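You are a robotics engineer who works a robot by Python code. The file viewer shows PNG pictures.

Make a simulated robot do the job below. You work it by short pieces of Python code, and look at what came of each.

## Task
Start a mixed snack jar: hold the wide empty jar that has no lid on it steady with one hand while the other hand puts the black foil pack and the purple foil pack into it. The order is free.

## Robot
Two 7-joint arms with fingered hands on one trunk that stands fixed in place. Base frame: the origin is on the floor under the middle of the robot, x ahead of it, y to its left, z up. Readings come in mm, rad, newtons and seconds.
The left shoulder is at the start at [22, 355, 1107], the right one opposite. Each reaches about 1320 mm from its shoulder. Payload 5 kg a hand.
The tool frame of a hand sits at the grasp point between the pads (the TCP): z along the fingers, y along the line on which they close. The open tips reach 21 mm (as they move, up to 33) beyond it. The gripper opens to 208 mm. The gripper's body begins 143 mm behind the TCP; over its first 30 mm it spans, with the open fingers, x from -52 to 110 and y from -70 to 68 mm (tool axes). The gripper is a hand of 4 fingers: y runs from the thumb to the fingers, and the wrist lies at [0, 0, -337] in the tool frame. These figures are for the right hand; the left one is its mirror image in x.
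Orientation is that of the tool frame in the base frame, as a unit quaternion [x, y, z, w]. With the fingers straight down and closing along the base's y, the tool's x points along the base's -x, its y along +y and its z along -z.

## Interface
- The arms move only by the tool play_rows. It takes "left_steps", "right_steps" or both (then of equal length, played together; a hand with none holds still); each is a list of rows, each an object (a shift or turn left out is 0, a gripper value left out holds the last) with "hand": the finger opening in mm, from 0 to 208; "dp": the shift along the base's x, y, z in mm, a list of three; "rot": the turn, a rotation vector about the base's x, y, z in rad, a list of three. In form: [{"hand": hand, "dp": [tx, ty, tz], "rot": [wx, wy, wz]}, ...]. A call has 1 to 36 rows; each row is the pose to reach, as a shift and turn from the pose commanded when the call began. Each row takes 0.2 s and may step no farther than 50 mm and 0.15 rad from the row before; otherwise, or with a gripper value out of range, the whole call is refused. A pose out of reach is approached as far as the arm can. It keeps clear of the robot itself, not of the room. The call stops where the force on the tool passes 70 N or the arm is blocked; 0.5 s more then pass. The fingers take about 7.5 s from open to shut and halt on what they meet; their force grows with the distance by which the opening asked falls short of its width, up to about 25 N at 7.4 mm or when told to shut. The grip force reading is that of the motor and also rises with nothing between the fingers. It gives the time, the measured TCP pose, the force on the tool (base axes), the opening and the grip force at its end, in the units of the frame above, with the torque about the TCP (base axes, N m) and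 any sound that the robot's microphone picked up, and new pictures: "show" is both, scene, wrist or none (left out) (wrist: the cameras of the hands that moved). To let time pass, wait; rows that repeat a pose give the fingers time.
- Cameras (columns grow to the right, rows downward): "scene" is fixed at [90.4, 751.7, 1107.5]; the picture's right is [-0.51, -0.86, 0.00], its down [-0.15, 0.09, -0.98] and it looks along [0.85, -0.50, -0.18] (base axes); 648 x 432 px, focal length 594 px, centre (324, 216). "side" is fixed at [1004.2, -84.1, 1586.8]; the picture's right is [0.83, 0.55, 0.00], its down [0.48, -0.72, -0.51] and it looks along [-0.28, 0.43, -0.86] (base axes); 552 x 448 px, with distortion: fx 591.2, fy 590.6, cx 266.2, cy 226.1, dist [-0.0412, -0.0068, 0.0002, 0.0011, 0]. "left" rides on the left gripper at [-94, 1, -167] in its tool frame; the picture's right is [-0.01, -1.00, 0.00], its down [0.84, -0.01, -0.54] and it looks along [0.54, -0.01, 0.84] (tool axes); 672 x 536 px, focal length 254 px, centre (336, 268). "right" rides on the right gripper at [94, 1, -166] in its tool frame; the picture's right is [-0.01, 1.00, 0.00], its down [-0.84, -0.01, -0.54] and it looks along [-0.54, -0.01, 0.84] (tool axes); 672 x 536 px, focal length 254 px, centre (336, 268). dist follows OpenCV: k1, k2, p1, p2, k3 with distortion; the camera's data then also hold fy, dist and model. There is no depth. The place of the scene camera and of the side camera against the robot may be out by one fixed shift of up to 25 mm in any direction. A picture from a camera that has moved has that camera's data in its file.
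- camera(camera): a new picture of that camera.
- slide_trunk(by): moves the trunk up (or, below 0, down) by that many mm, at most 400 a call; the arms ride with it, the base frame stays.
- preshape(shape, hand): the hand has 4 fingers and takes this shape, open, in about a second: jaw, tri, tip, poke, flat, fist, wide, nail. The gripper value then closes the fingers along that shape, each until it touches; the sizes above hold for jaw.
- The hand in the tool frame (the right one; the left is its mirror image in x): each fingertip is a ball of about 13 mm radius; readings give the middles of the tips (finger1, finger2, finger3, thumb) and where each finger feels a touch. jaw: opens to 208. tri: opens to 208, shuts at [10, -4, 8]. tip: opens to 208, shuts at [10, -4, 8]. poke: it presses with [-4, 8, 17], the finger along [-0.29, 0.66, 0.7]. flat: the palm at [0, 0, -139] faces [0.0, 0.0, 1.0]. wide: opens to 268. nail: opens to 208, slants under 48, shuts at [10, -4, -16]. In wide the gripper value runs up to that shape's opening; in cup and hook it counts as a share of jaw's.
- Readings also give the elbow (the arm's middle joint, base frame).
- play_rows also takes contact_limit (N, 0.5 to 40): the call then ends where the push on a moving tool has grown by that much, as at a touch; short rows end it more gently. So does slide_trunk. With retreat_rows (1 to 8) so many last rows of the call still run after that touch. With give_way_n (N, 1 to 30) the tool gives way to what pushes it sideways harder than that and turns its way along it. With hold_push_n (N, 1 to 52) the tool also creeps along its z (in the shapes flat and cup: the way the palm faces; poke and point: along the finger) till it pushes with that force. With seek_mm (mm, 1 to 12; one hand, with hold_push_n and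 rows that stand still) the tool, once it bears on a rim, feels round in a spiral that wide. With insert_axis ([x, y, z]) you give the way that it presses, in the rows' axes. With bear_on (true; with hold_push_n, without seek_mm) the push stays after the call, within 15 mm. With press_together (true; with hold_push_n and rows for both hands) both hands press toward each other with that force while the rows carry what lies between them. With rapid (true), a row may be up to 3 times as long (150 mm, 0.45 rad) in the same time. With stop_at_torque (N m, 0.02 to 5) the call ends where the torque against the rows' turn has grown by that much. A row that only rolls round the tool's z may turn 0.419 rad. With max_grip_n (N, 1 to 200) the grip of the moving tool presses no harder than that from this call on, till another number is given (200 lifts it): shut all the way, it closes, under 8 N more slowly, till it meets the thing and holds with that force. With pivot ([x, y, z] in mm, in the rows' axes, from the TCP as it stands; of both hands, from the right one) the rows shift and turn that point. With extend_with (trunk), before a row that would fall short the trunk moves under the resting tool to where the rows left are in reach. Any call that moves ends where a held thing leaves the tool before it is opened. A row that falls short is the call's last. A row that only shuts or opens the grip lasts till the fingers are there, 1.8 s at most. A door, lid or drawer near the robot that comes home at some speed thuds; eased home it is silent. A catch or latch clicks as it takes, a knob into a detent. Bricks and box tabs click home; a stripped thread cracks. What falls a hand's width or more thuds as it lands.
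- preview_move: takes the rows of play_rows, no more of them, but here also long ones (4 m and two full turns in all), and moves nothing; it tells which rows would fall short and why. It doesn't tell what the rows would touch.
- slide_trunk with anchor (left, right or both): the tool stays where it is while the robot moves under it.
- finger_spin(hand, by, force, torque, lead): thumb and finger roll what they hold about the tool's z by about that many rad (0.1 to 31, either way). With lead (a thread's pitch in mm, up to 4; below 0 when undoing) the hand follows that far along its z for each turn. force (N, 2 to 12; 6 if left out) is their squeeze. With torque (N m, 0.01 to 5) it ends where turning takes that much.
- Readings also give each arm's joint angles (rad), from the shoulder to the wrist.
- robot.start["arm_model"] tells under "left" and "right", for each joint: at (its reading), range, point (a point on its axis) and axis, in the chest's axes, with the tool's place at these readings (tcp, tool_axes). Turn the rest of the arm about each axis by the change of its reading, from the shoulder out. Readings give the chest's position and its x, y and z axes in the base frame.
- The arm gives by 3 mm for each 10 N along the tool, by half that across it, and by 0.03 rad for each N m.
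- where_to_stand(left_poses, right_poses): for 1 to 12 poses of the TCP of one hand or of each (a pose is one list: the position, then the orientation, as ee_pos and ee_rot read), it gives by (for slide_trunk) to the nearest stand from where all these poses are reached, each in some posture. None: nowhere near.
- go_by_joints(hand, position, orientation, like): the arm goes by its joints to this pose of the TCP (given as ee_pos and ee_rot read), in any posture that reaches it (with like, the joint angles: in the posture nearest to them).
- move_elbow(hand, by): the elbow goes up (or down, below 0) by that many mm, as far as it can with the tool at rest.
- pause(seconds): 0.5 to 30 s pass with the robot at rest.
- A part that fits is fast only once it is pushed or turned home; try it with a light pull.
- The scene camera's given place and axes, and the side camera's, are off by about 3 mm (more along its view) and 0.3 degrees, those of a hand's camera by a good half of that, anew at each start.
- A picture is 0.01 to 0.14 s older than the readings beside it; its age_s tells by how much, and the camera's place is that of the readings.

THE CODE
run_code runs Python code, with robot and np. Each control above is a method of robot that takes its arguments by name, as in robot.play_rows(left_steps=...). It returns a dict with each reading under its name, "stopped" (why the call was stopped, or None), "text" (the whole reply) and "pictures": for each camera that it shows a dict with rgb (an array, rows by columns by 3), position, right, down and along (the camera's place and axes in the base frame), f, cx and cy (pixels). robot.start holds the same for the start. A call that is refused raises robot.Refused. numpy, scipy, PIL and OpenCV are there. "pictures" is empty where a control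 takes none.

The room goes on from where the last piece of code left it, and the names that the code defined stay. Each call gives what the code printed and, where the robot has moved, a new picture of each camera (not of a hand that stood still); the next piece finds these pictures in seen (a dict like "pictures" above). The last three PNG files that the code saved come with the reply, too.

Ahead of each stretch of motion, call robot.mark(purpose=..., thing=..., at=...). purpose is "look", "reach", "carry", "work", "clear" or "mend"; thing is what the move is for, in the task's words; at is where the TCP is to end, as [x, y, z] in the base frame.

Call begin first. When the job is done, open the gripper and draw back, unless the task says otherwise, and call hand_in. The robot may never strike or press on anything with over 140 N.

Request:
begin()

```text
The code runs in /workdir/runs/start0.
time_s: 0.0
left_ee_pos: [628.3, 636.9, 1021.2]
left_ee_rot: [-0.165, 0.986, 0.001, -0.001]
left_contact_force: [0.2, -0.3, 0.4]
left_ft_torque: [0.04, 0.01, -0.04]
left_finger_gap: 207.8
left_finger_force: 0.1
left_shape: jaw
left_fingertips: [[-29.5, 117.3, 8.4], [29.1, 116.5, 7.8], [29.2, -117.2, 8.1], [-29.0, -116.5, 8.6]]
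left_joint angles: [-0.398, 2.187, 0.449, 1.67, -1.016, 1.489, -0.902]
left_elbow: [170.8, 763.6, 1373.5]
right_ee_pos: [717.0, -0.5, 1034.4]
right_ee_rot: [-0.164, 0.986, 0.0, -0.001]
right_contact_force: [-0.6, -0.6, 0.4]
right_ft_torque: [0.0, -0.03, 0.02]
right_finger_gap: 207.9
right_finger_force: 0.1
right_shape: jaw
right_fingertips: [[29.7, 116.0, 9.3], [-28.9, 115.6, 8.5], [-29.4, -116.1, 8.5], [28.9, -116.8, 8.2]]
right_joint angles: [1.765, 0.152, -1.295, 1.302, -1.466, 1.911, 2.435]
right_elbow: [518.7, -398.0, 1213.6]
trunk travel left (down, up): [-484.0, 137.0]
chest position: [0.8, 0.3, 1106.4]
chest axes: [[1.0, 0.0, -0.0065], [0.0, 1.0, 0.0], [0.0065, 0.0, 1.0]]
at 0 s; pictures: scene, right, left, side
```

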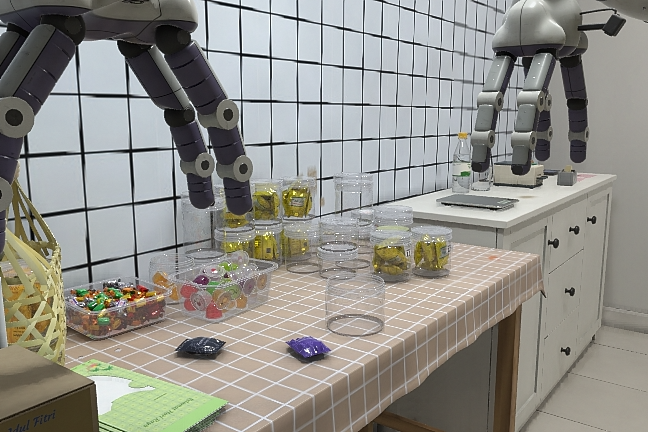

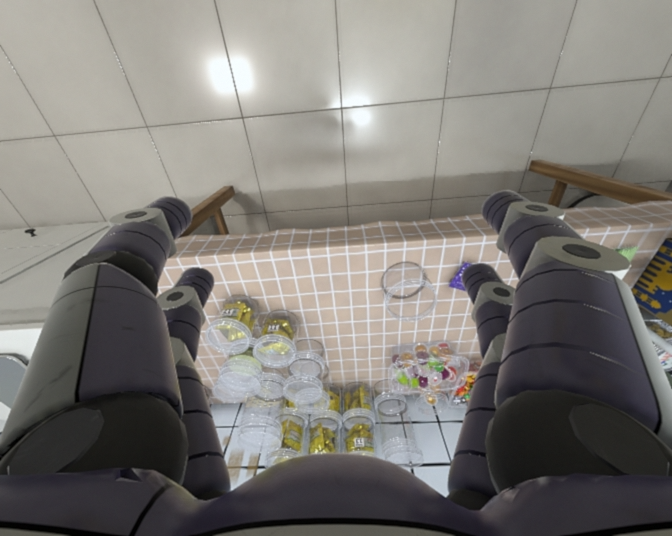

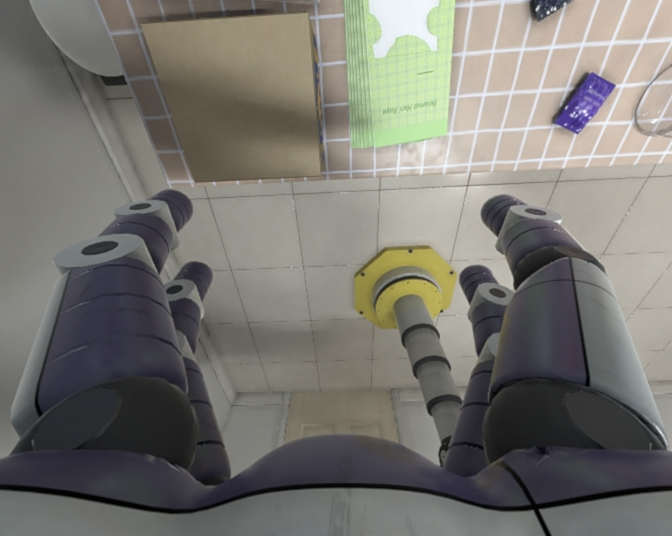

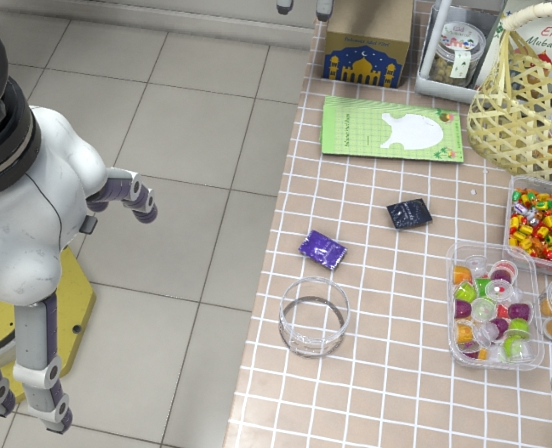

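```python
import numpy as np, cv2, json
from PIL import Image
s=robot.start
print(s.keys())
for k,p in s['pictures'].items():
    print(k,{a:b for a,b in p.items() if a!='rgb'})
print(json.dumps(s['arm_model'],default=str))
def save(p,name,box=None,sc=3):
    im=p['rgb']
    if box: im=im[box[1]:box[3],box[0]:box[2]]
    Image.fromarray(cv2.resize(np.ascontiguousarray(im),None,fx=sc,fy=sc,interpolation=cv2.INTER_CUBIC)).save(name)
P0=s['pictures']
save(P0['scene'],'a.png',None,3)
save(P0['side'],'b.png',None,3)
save(P0['right'],'c.png',(170,200,520,480),4)
```

```text
dict_keys(['stopped', 'text', 'time_s', 'left_ee_pos', 'left_ee_rot', 'left_contact_force', 'left_ft_torque', 'left_finger_gap', 'left_finger_force', 'left_shape', 'left_fingertips', 'left_joint angles', 'left_elbow', 'right_ee_pos', 'right_ee_rot', 'right_contact_force', 'right_ft_torque', 'right_finger_gap', 'right_finger_force', 'right_shape', 'right_fingertips', 'right_joint angles', 'right_elbow', 'trunk travel left (down, up)', 'chest position', 'chest axes', 'pictures', 'arm_model'])
scene {'position': array([  90.4,  751.7, 1107.5]), 'right': array([-0.5054, -0.8629,  0.    ]), 'down': array([-0.1544,  0.0904, -0.9839]), 'along': array([ 0.8489, -0.4973, -0.1789]), 'f': 593.5, 'cx': 324.0, 'cy': 216.0, 'age_s': 0.138}
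right {'position': array([ 628.3,  -30.1, 1200.2]), 'right': array([-0.3107,  0.9505, -0.    ]), 'down': array([0.8008, 0.2618, 0.5387]), 'along': array([ 0.512 ,  0.1674, -0.8425]), 'f': 254.4, 'cx': 336.0, 'cy': 268.0, 'age_s': 0.137}
left {'position': array([ 716.8,  667.3, 1187.3]), 'right': array([ 0.34  , -0.9404, -0.001 ]), 'down': array([-0.7925, -0.2871,  0.5381]), 'along': array([-0.5063, -0.1822, -0.8429]), 'f': 254.4, 'cx': 336.0, 'cy': 268.0, 'age_s': 0.114}
side {'position': array([1004.2,  -84.1, 1586.8]), 'right': array([0.8332, 0.5529, 0.    ]), 'down': array([ 0.4751, -0.716 , -0.5115]), 'along': array([-0.2828,  0.4262, -0.8593]), 'f': 591.2, 'cx': 266.2, 'cy': 226.1, 'fy': 590.6, 'dist': array([-0.0412, -0.0068,  0.0002,  0.0011,  0.    ]), 'model': 'radial', 'age_s': 0.121}
{"left": {"at": [-0.39759, 2.1869, 0.4489, 1.66958, -1.01526, 1.48964, -0.90146], "range": [[-1.15192, 2.96706], [-0.40143, 2.56563], [-2.56563, 2.56563], [0.03491, 2.51327], [-2.86234, 2.86234], [-2.00713, 2.00713], [-3.00197, 3.00197]], "point": [[20.0, 268.6, 0.0], [20.0, 355.3, 0.0], [54.3, 480.1, 81.4], [170.0, 761.9, 270.6], [323.5, 741.5, 279.0], [624.5, 636.0, 255.1], [624.9, 636.0, 200.1]], "axis": [[0.0, -1.0, 0.0], [0.922, 0.0, -0.3872], [-0.2238, -0.8162, -0.5327], [0.1153, 0.5206, -0.846], [-0.941, 0.33, 0.0748], [0.3311, 0.9436, 0.0023], [-0.0068, -0.0001, 1.0]], "slides": [false, false, false, false, false, false, false], "tcp": [626.8, 636.0, -82.1], "tool_axes": [[-0.9454, -0.3258, -0.0064], [-0.3257, 0.9455, -0.0021], [0.0068, 0.0001, -1.0]]}, "right": {"at": [1.76366, 0.15254, -1.29416, 1.30254, -1.46625, 1.91044, 2.43421], "range": [[-1.15192, 2.96706], [-0.40143, 2.56563], [-2.56563, 2.56563], [0.03491, 2.51327], [-2.86234, 2.86234], [-2.00713, 2.00713], [-3.00197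, 3.00197]], "point": [[20.0, -268.6, 0.0], [20.0, -355.3, 0.0], [168.3, -378.5, 29.0], [517.8, -397.4, 107.5], [603.6, -280.3, 161.9], [714.0, 0.1, 269.3], [714.3, 0.1, 214.3]], "axis": [[0.0, -1.0, 0.0], [0.1917, 0.0, -0.9815], [0.9701, -0.152, 0.1894], [-0.2251, -0.2699, 0.9362], [0.3451, 0.8765, 0.3356], [-0.9297, 0.3683, -0.0059], [0.0065, 0.0003, -1.0]], "slides": [false, false, false, false, false, false, false], "tcp": [716.2, 0.2, -67.9], "tool_axes": [[-0.9459, -0.3243, -0.0062], [-0.3243, 0.946, -0.0018], [0.0065, 0.0003, -1.0]]}}
at 0 s; pictures: a.png, b.png, c.png
```

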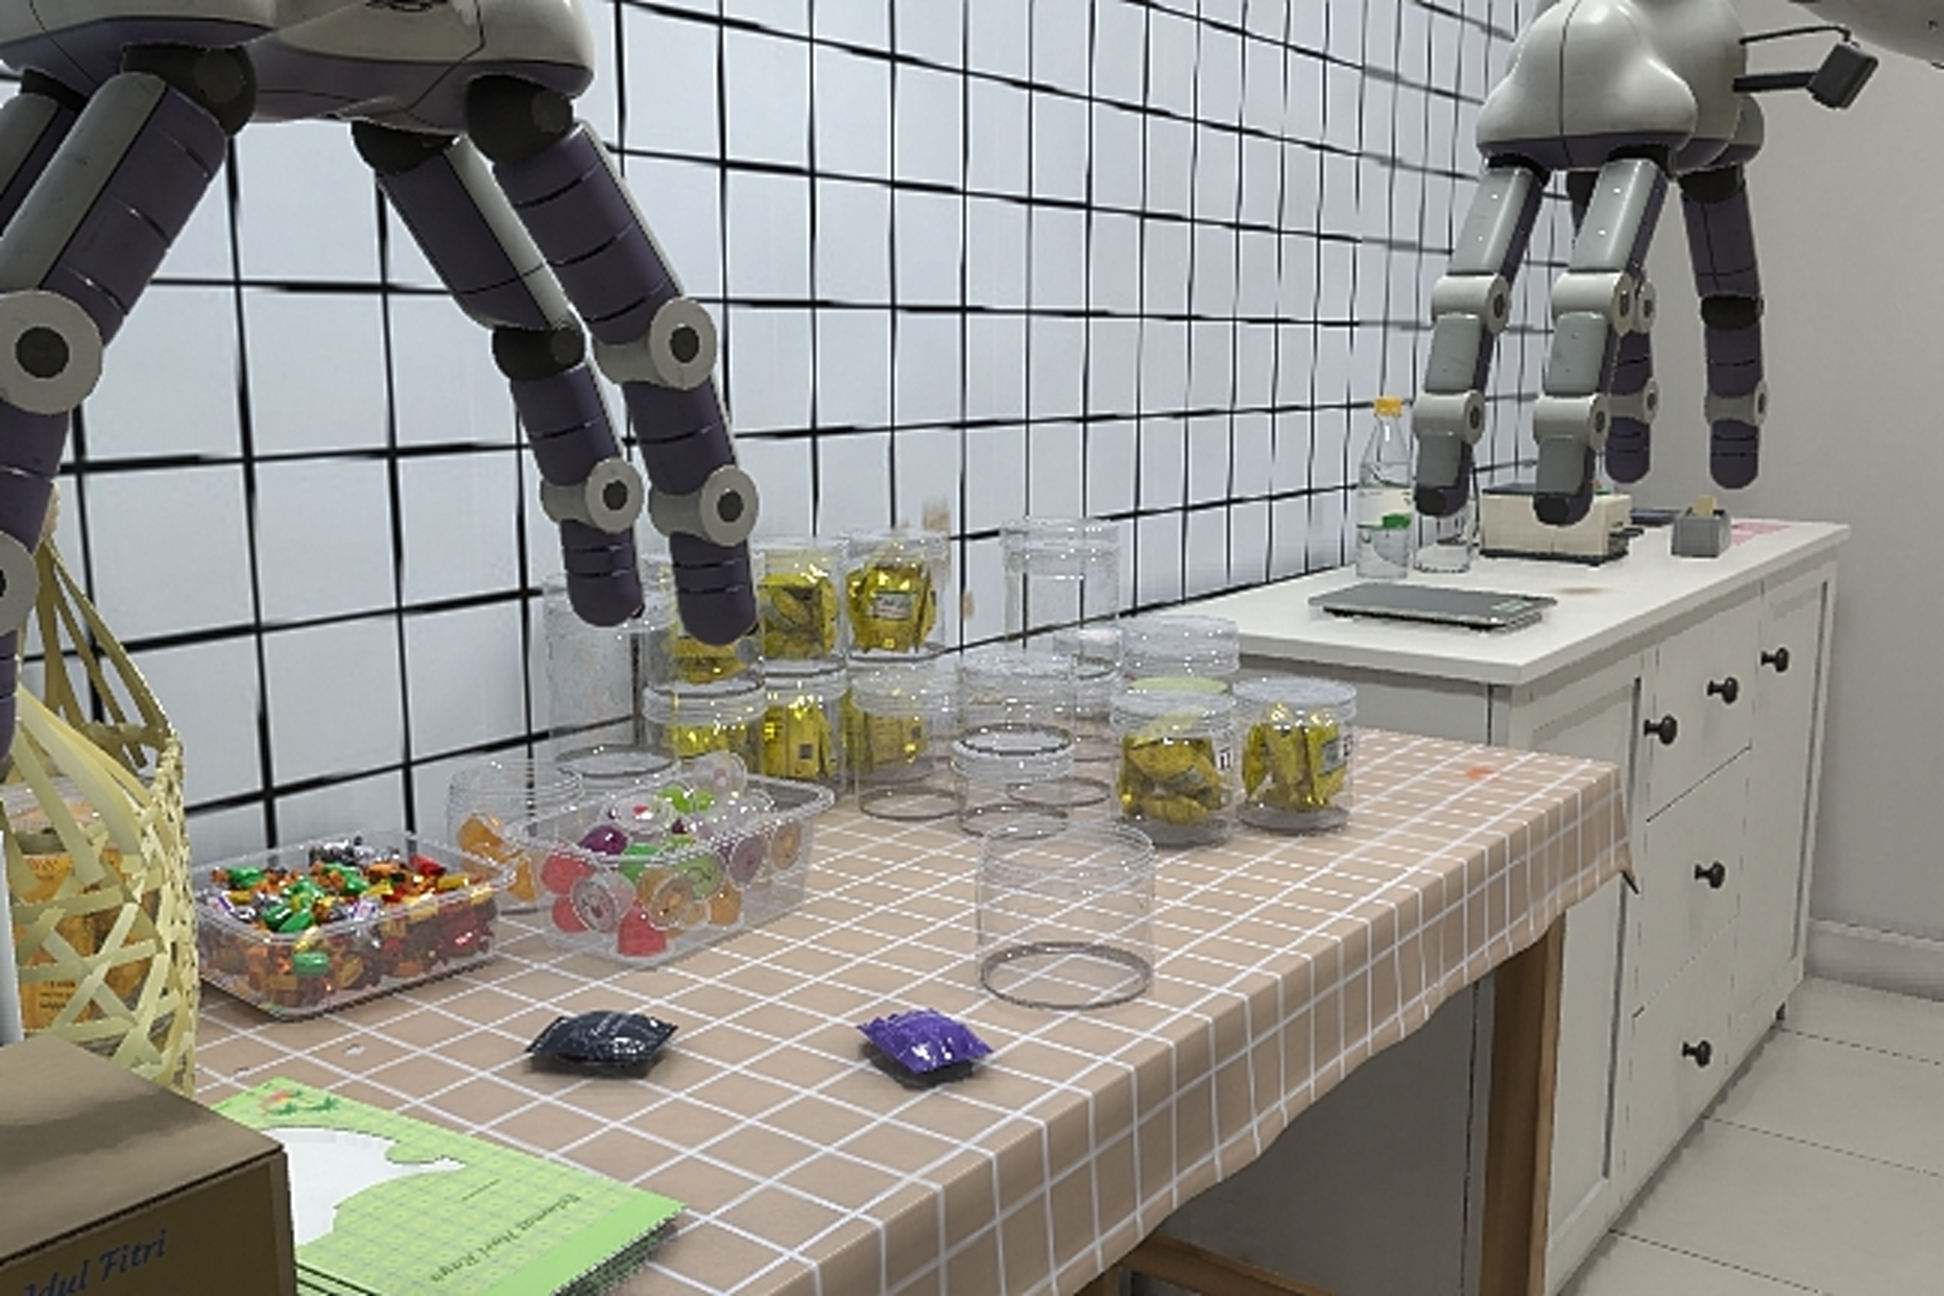

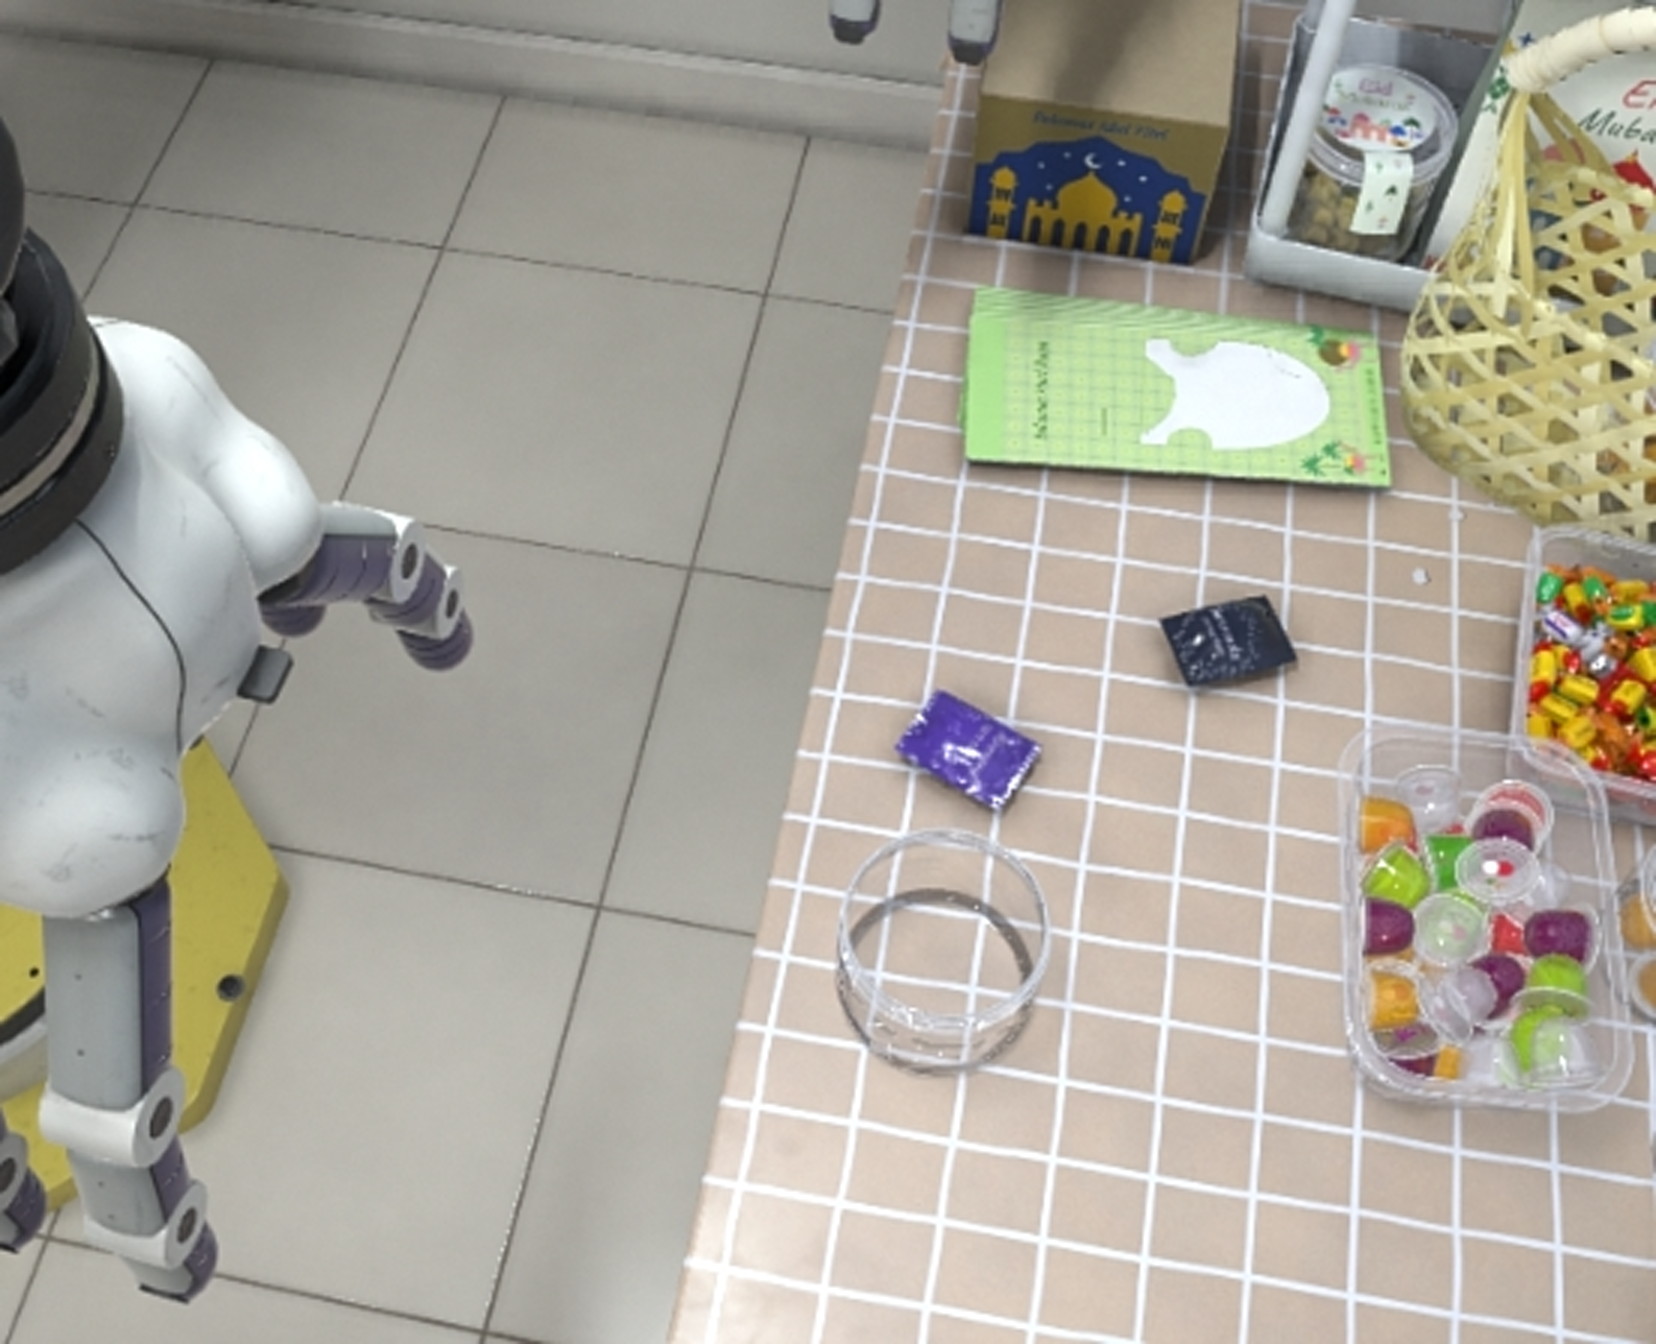

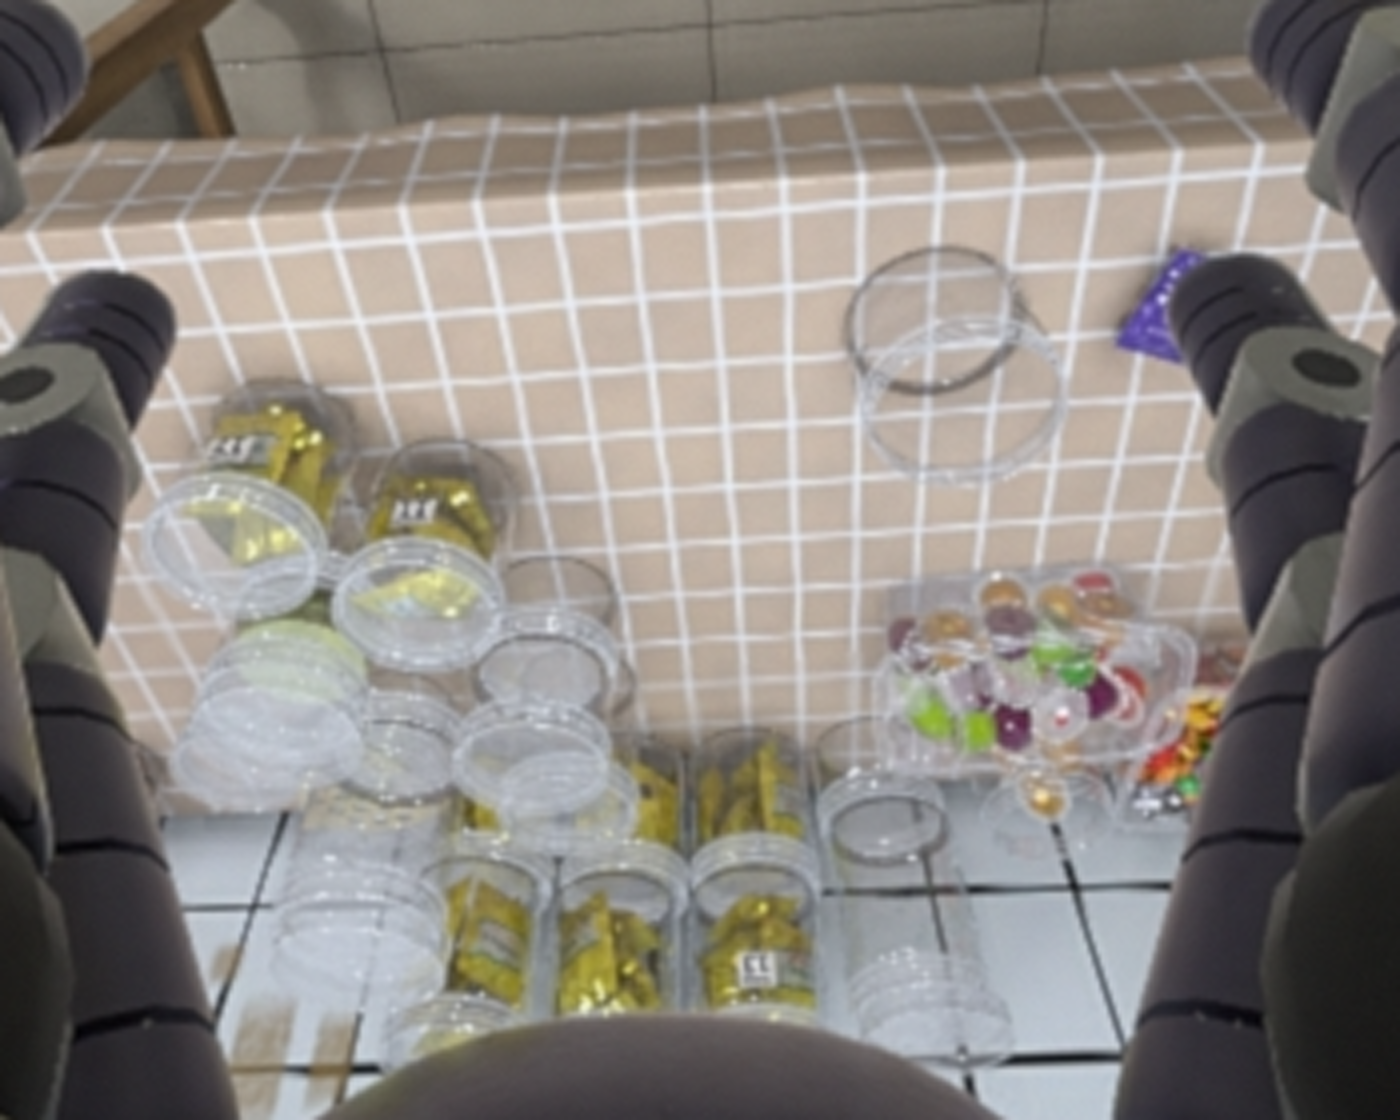

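```python
def ray(p,uv):
    fy=p.get('fy',p['f'])
    if 'dist' in p:
        K=np.array([[p['f'],0,p['cx']],[0,fy,p['cy']],[0,0,1.]])
        x,y=cv2.undistortPoints(np.array([[uv]],float),K,np.array(p['dist']))[0,0]
    else:
        x=(uv[0]-p['cx'])/p['f']; y=(uv[1]-p['cy'])/fy
    d=p['along']+x*p['right']+y*p['down']
    return np.array(p['position'],float),d/np.linalg.norm(d)
def proj(p,X):
    X=np.atleast_2d(X)-p['position']
    z=X@p['along'];x=X@p['right']/z;y=X@p['down']/z
    if 'dist' in p:
        k1,k2,p1,p2,k3=p['dist'];r2=x*x+y*y
        g=1+k1*r2+k2*r2**2+k3*r2**3
        x,y=x*g+2*p1*x*y+p2*(r2+2*x*x),y*g+p1*(r2+2*y*y)+2*p2*x*y
    return np.c_[p['cx']+p['f']*x,p['cy']+p.get('fy',p['f'])*y]
def onz(p,uv,z):
    o,d=ray(p,uv);return o+d*(z-o[2])/d[2]
def tri(obs):
    A=np.zeros((3,3));b=np.zeros(3);rs=[]
    for p,uv in obs:
        o,d=ray(p,uv);M=np.eye(3)-np.outer(d,d);A+=M;b+=M@o;rs.append((o,M))
    X=np.linalg.solve(A,b)
    return X,[round(float(np.linalg.norm(M@(X-o))),1) for o,M in rs]
def grid(p,name,box,sc=8,step=10,pts=None,lines=None):
    im=cv2.resize(np.ascontiguousarray(p['rgb'][box[1]:box[3],box[0]:box[2]]),None,fx=sc,fy=sc,interpolation=cv2.INTER_CUBIC)
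    T=lambda u,v:(int(round((u-box[0]+.5)*sc-.5)),int(round((v-box[1]+.5)*sc-.5)))
    for u in range(-(-box[0]//step)*step,box[2],step):
        x=T(u,0)[0];cv2.line(im,(x,0),(x,12),(255,0,0),1);cv2.putText(im,str(u),(x-14,26),0,.45,(255,0,0),1)
    for v in range(-(-box[1]//step)*step,box[3],step):
        y=T(0,v)[1];cv2.line(im,(0,y),(12,y),(255,0,0),1);cv2.putText(im,str(v),(14,y+5),0,.45,(255,0,0),1)
    if pts is not None:
        for u,v in proj(p,np.array(pts)): cv2.circle(im,T(u,v),2,(255,0,0),-1)
    Image.fromarray(im).save(name)
grid(P0['scene'],'a.png',(165,260,400,375),7)
grid(P0['side'],'b.png',(265,185,445,370),7)
grid(P0['left'],'c.png',(500,0,672,190),7)
```

```text
at 0 s; pictures: a.png, b.png, c.png
```

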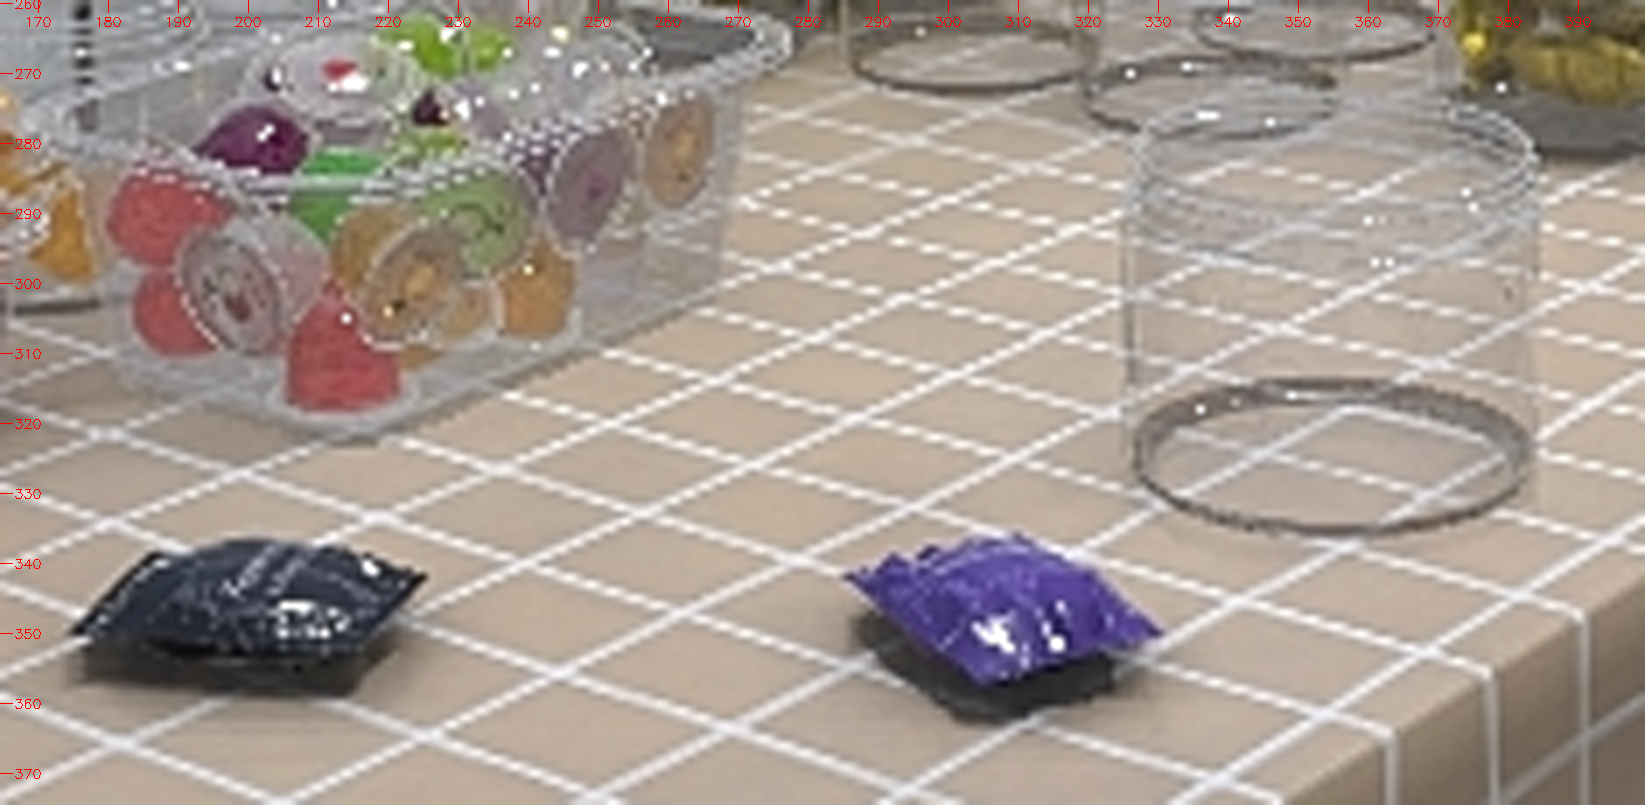

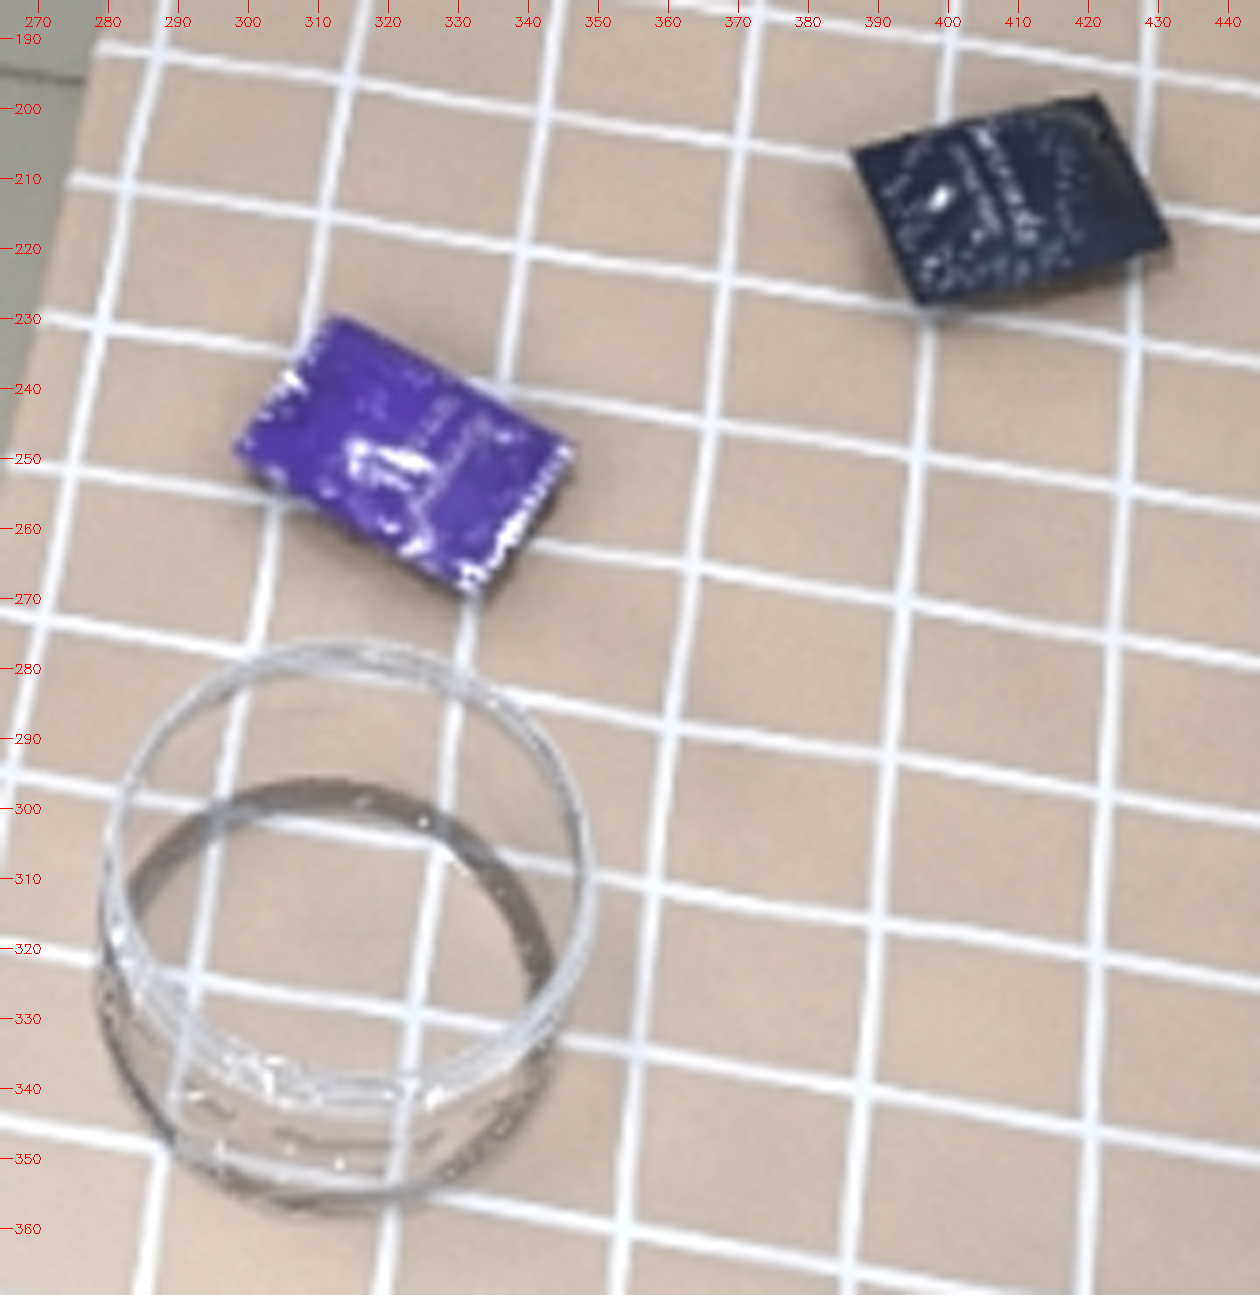

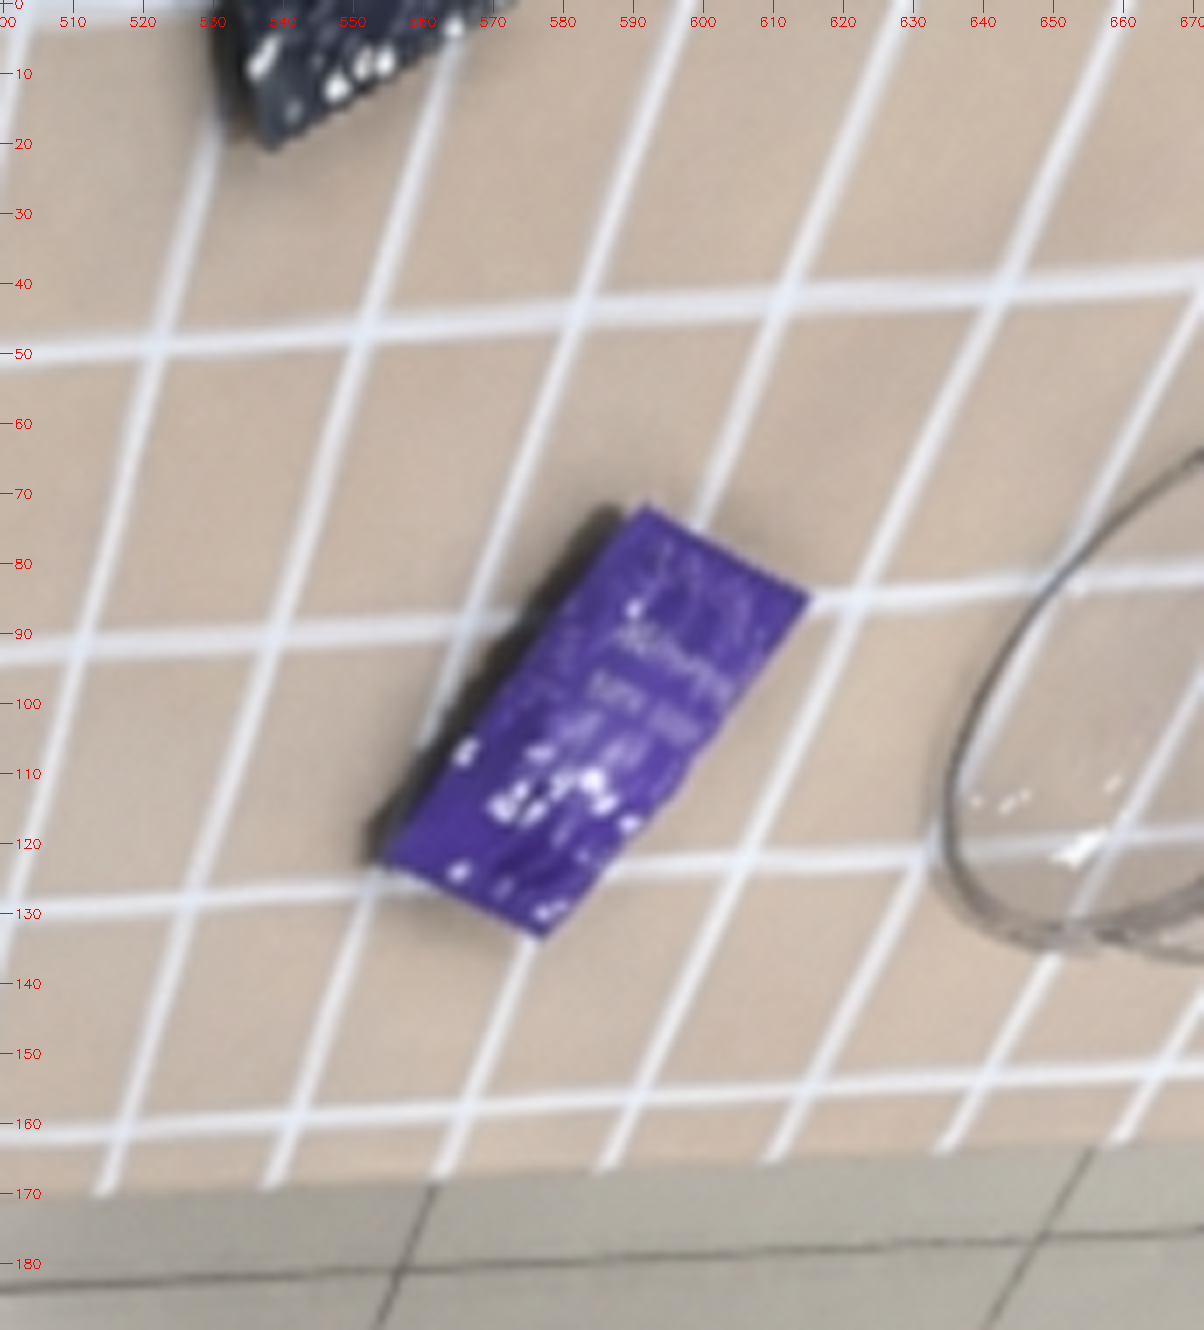

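```python
sc,sd,L,Rr=P0['scene'],P0['side'],P0['left'],P0['right']
pur={'A':dict(side=(312.5,229.3),left=(554,122.5),scene=(304.5,357.5)),
'B':dict(side=(347,248),left=(592,71.3),scene=(285,341.7)),
'C':dict(side=(332.3,269.7),left=(615.5,85),scene=(309.5,335.7),right=(448.9,285.9)),
'D':dict(side=(297.7,248.5),left=(577,134),scene=(330.5,350),right=(464.6,261.4))}
for k,v in pur.items():
    print(k,'all',tri([(P0[c],uv) for c,uv in v.items()]))
    print('  fixed',tri([(P0[c],v[c]) for c in('side','scene')]))
    if 'right' in v: print('  hands',tri([(P0[c],v[c]) for c in('left','right')]))
grid(P0['right'],'a.png',(340,210,510,345),8)
grid(P0['scene'],'b.png',(440,90,620,190),7)
grid(P0['scene'],'c.png',(160,130,280,230),7)
```

```text
A all (array([801.33946394, 364.36098985, 756.5524963 ]), [4.1, 5.9, 5.2])
  fixed (array([797.41696071, 367.80884102, 753.5998737 ]), [2.0, 2.0])
B all (array([864.888381  , 364.18415352, 758.30809988]), [3.3, 5.7, 5.1])
  fixed (array([861.66453778, 367.44247389, 754.97822938]), [1.5, 1.5])
C all (array([867.57952613, 316.04573088, 753.96344657]), [7.4, 3.8, 6.1, 7.5])
  fixed (array([862.48652341, 322.32451793, 754.86117687]), [3.1, 3.1])
  hands (array([870.52317012, 309.87948967, 750.40320275]), [1.4, 1.4])
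D all (array([803.23686711, 316.03583882, 753.35607502]), [9.2, 4.0, 6.0, 9.5])
  fixed (array([797.10626368, 323.60976062, 755.56959448]), [2.6, 2.6])
  hands (array([806.25147071, 308.54014293, 747.98479465]), [1.4, 1.4])
at 0 s; pictures: a.png, b.png, c.png
```

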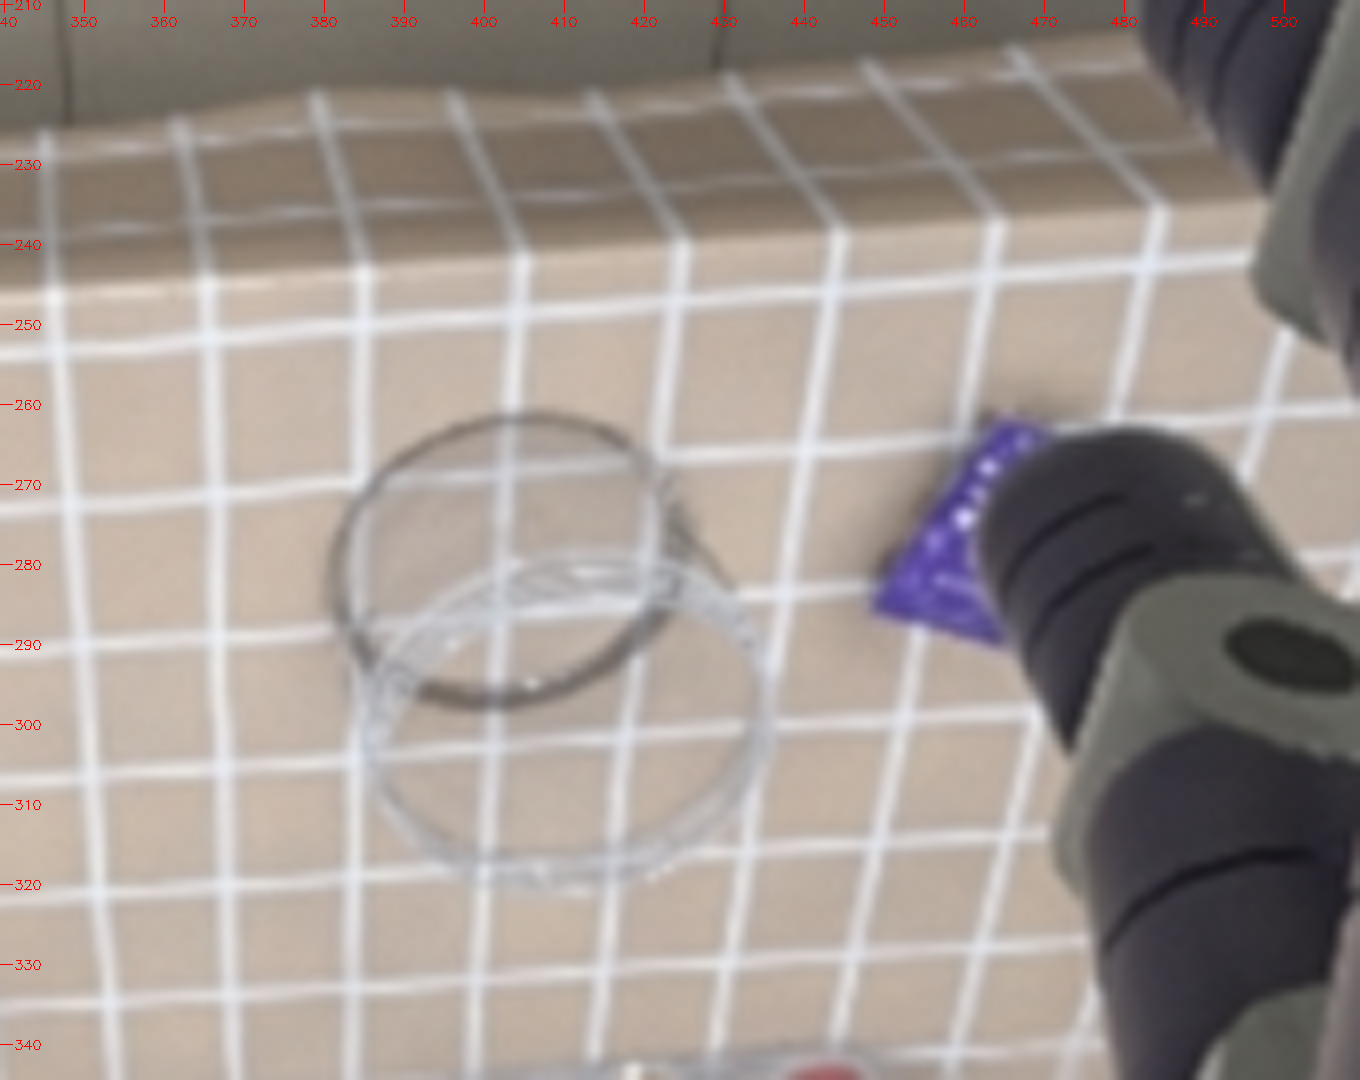

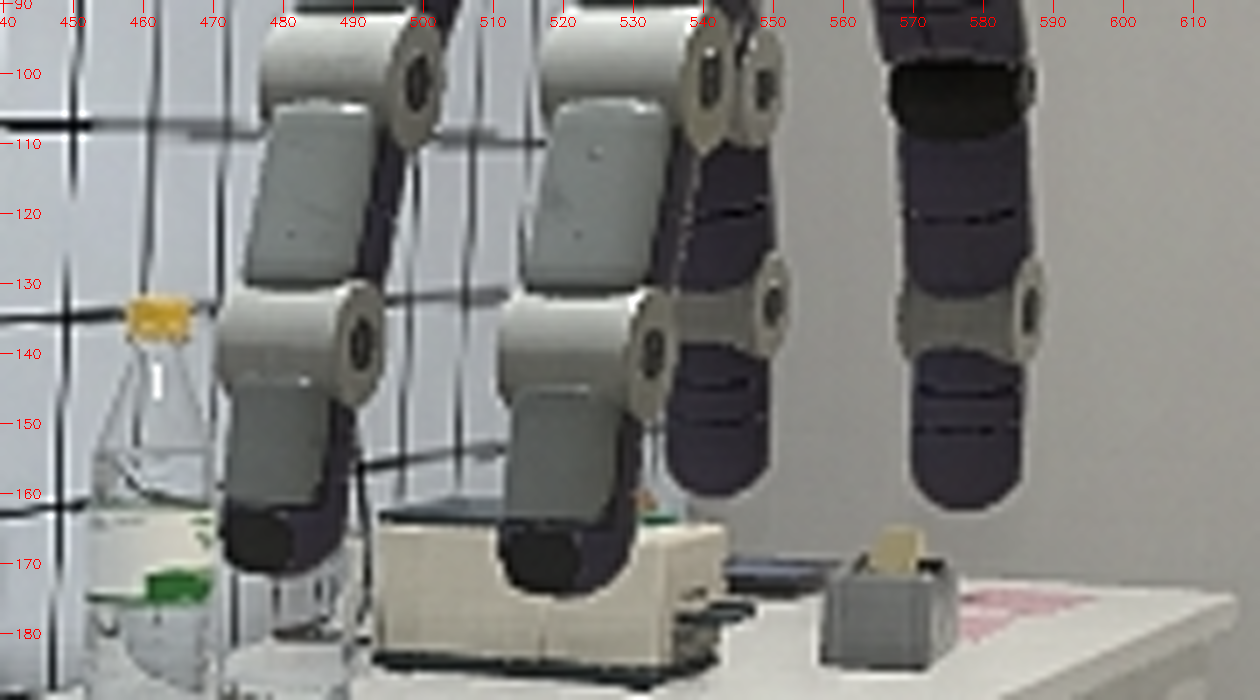

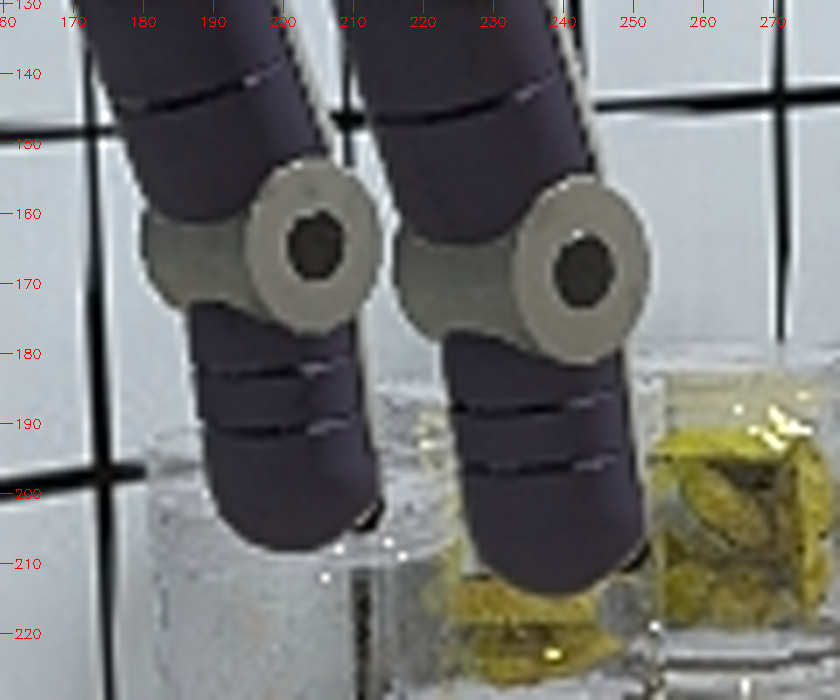

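```python
from scipy.spatial.transform import Rotation as Rot, Slerp
from scipy.optimize import least_squares
def tips(r,h):
    return np.array(r[h+'_ee_pos'])+Rot.from_quat(r[h+'_ee_rot']).apply(np.array(r[h+'_fingertips']))
for h in('left','right'):
    print(h,tips(s,h).round(1),proj(sc,tips(s,h)).round(1),proj(sd,tips(s,h)).round(1),sep='\n')
G={}
def add(c,d):
    for k,v in d.items(): G.setdefault(k,{})[c]=v
add('side',{(0,0):(287.5,191.8),(0,1):(283,211),(0,2):(278.8,231),(0,3):(274.5,252),(0,4):(270,273.3),(1,0):(314.3,196.3),(1,1):(311,215.5),(1,6):(292,324.5),
(2,0):(342.2,201),(2,1):(339.3,220.3),(2,6):(323.7,329.7),(3,0):(370.2,205.3),(3,1):(368.3,224.8),(3,2):(365.8,245),(3,3):(363.5,266),(3,4):(360.3,288),(3,5):(358,311),(3,6):(355.6,335),(3,7):(353.5,360),
(4,2):(395.5,249.8),(4,3):(393.8,271),(4,4):(391.7,293),(4,5):(389.8,316.5),(4,6):(387.7,340.5),(4,7):(385.7,365.5)})
add('left',{(0,1):(516.5,161),(0,2):(541.5,159.5),(0,3):(566.5,158),(0,4):(590.5,156.7),(0,5):(615,155.3),(0,6):(640.7,154),(0,7):(665.5,152.7),(1,1):(526.5,128),(1,2):(553,126.5),(1,4):(606,123),(1,5):(632.5,121.5),
(2,0):(511.5,92),(2,1):(539,90.5),(2,2):(566.7,88.7),(2,4):(622.3,85),(3,0):(522,49.3),(3,1):(551.7,47),(3,2):(581.7,44.3),(3,3):(611.5,42.3),(3,4):(642.5,40.3)})
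add('right',{(0,2):(483,242.5),(0,3):(463,244),(0,4):(443.5,245.7),(1,4):(440.3,265.3),(2,4):(437.3,283.5),(0,5):(423.8,247.2),(0,6):(404.3,248.6),(1,6):(402.7,268),(3,6):(401.2,302.7),(0,7):(385,250.2),(3,3):(452.3,299.3),(4,3):(449,314.7),(4,4):(432.5,316),(3,5):(418,301.7),(4,7):(383.8,319)})
add('scene',{(0,4):(369,353),(0,5):(382.7,345),(0,3):(354.5,362),(0,2):(338.5,371.3),(1,4):(340.5,345.5),(1,5):(355.5,337.5),(2,1):(269,363.7),(3,1):(245,356),(2,2):(286,354.7)})
for k,v in G.items():
    if len(v)>1: 
        X,e=tri([(P0[c],uv) for c,uv in v.items()]); print(k,list(v),X.round(1),e)
```

```text
left
[[ 618.   757.4 1013. ]
 [ 562.8  737.6 1013.7]
 [ 638.8  516.6 1012.9]
 [ 693.6  536.2 1012.3]]
[[-24.9 231.4]
 [  7.5 241.2]
 [250.4 203.3]
 [213.1 198.3]]
[[353.6 -72.9]
 [318.6 -78.4]
 [285.4  12.5]
 [324.8  19.3]]
right
[[ 651.3   99.6 1025.2]
 [ 706.9  118.2 1025.9]
 [ 782.4 -100.8 1025.8]
 [ 727.4 -120.4 1026.2]]
[[527.3 169. ]
 [487.5 165.8]
 [547.2 156.1]
 [582.4 157.7]]
[[ 94.8 215.5]
 [143.4 226.8]
 [ 55.5 436.2]
 [ -1.7 419.8]]
(0, 1) ['side', 'left'] [740.8 370.1 753.2] [3.9, 3.9]
(0, 2) ['side', 'left', 'right', 'scene'] [757.  331.9 742.9] [8.9, 4.8, 7.9, 5.1]
(0, 3) ['side', 'left', 'right', 'scene'] [772.4 295.2 742.8] [8.8, 4.7, 7.7, 4.8]
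(0, 4) ['side', 'left', 'right', 'scene'] [787.4 259.4 743. ] [8.7, 3.9, 7.8, 4.4]
(1, 1) ['side', 'left'] [783.8 388.6 753.2] [3.5, 3.5]
(1, 6) ['side', 'right'] [858.1 200.9 750.3] [7.8, 7.8]
(2, 0) ['side', 'left'] [812.4 441.3 754.8] [3.0, 3.0]
(2, 1) ['side', 'left', 'scene'] [826.9 408.7 747.4] [3.8, 6.2, 5.5]
(3, 0) ['side', 'left'] [855.  460.  754.4] [2.3, 2.3]
(3, 1) ['side', 'left', 'scene'] [870.4 427.8 747. ] [3.0, 6.0, 5.4]
(3, 2) ['side', 'left'] [885.5 390.  752.8] [2.6, 2.6]
(3, 3) ['side', 'left', 'right'] [902.7 350.4 745.6] [7.7, 3.0, 7.4]
(3, 4) ['side', 'left'] [915.2 318.8 751.9] [2.9, 2.9]
(3, 5) ['side', 'right'] [930.3 274.7 750.8] [7.4, 7.4]
(3, 6) ['side', 'right'] [945.6 239.5 750.2] [7.3, 7.3]
(4, 3) ['side', 'right'] [944.8 366.3 748.5] [7.4, 7.4]
(4, 4) ['side', 'right'] [959.5 329.4 750.5] [7.6, 7.6]
(4, 7) ['side', 'right'] [1004.5  222.   751.3] [7.7, 7.7]
(0, 5) ['left', 'right', 'scene'] [807.5 219.4 738.2] [2.1, 2.8, 3.9]
(0, 6) ['left', 'right'] [821.5 180.2 738.8] [1.1, 1.1]
(0, 7) ['left', 'right'] [836.9 144.1 738.7] [0.8, 0.8]
(1, 4) ['left', 'right', 'scene'] [836.9 276.1 738.5] [4.2, 4.7, 7.0]
(1, 5) ['left', 'scene'] [849.7 244.8 744.2] [3.5, 3.5]
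(2, 2) ['left', 'scene'] [847.8 370.3 743.1] [4.5, 4.5]
(2, 4) ['left', 'right'] [878.7 290.6 738.3] [0.9, 0.9]
at 0 s; pictures: none, as the robot has not moved
```

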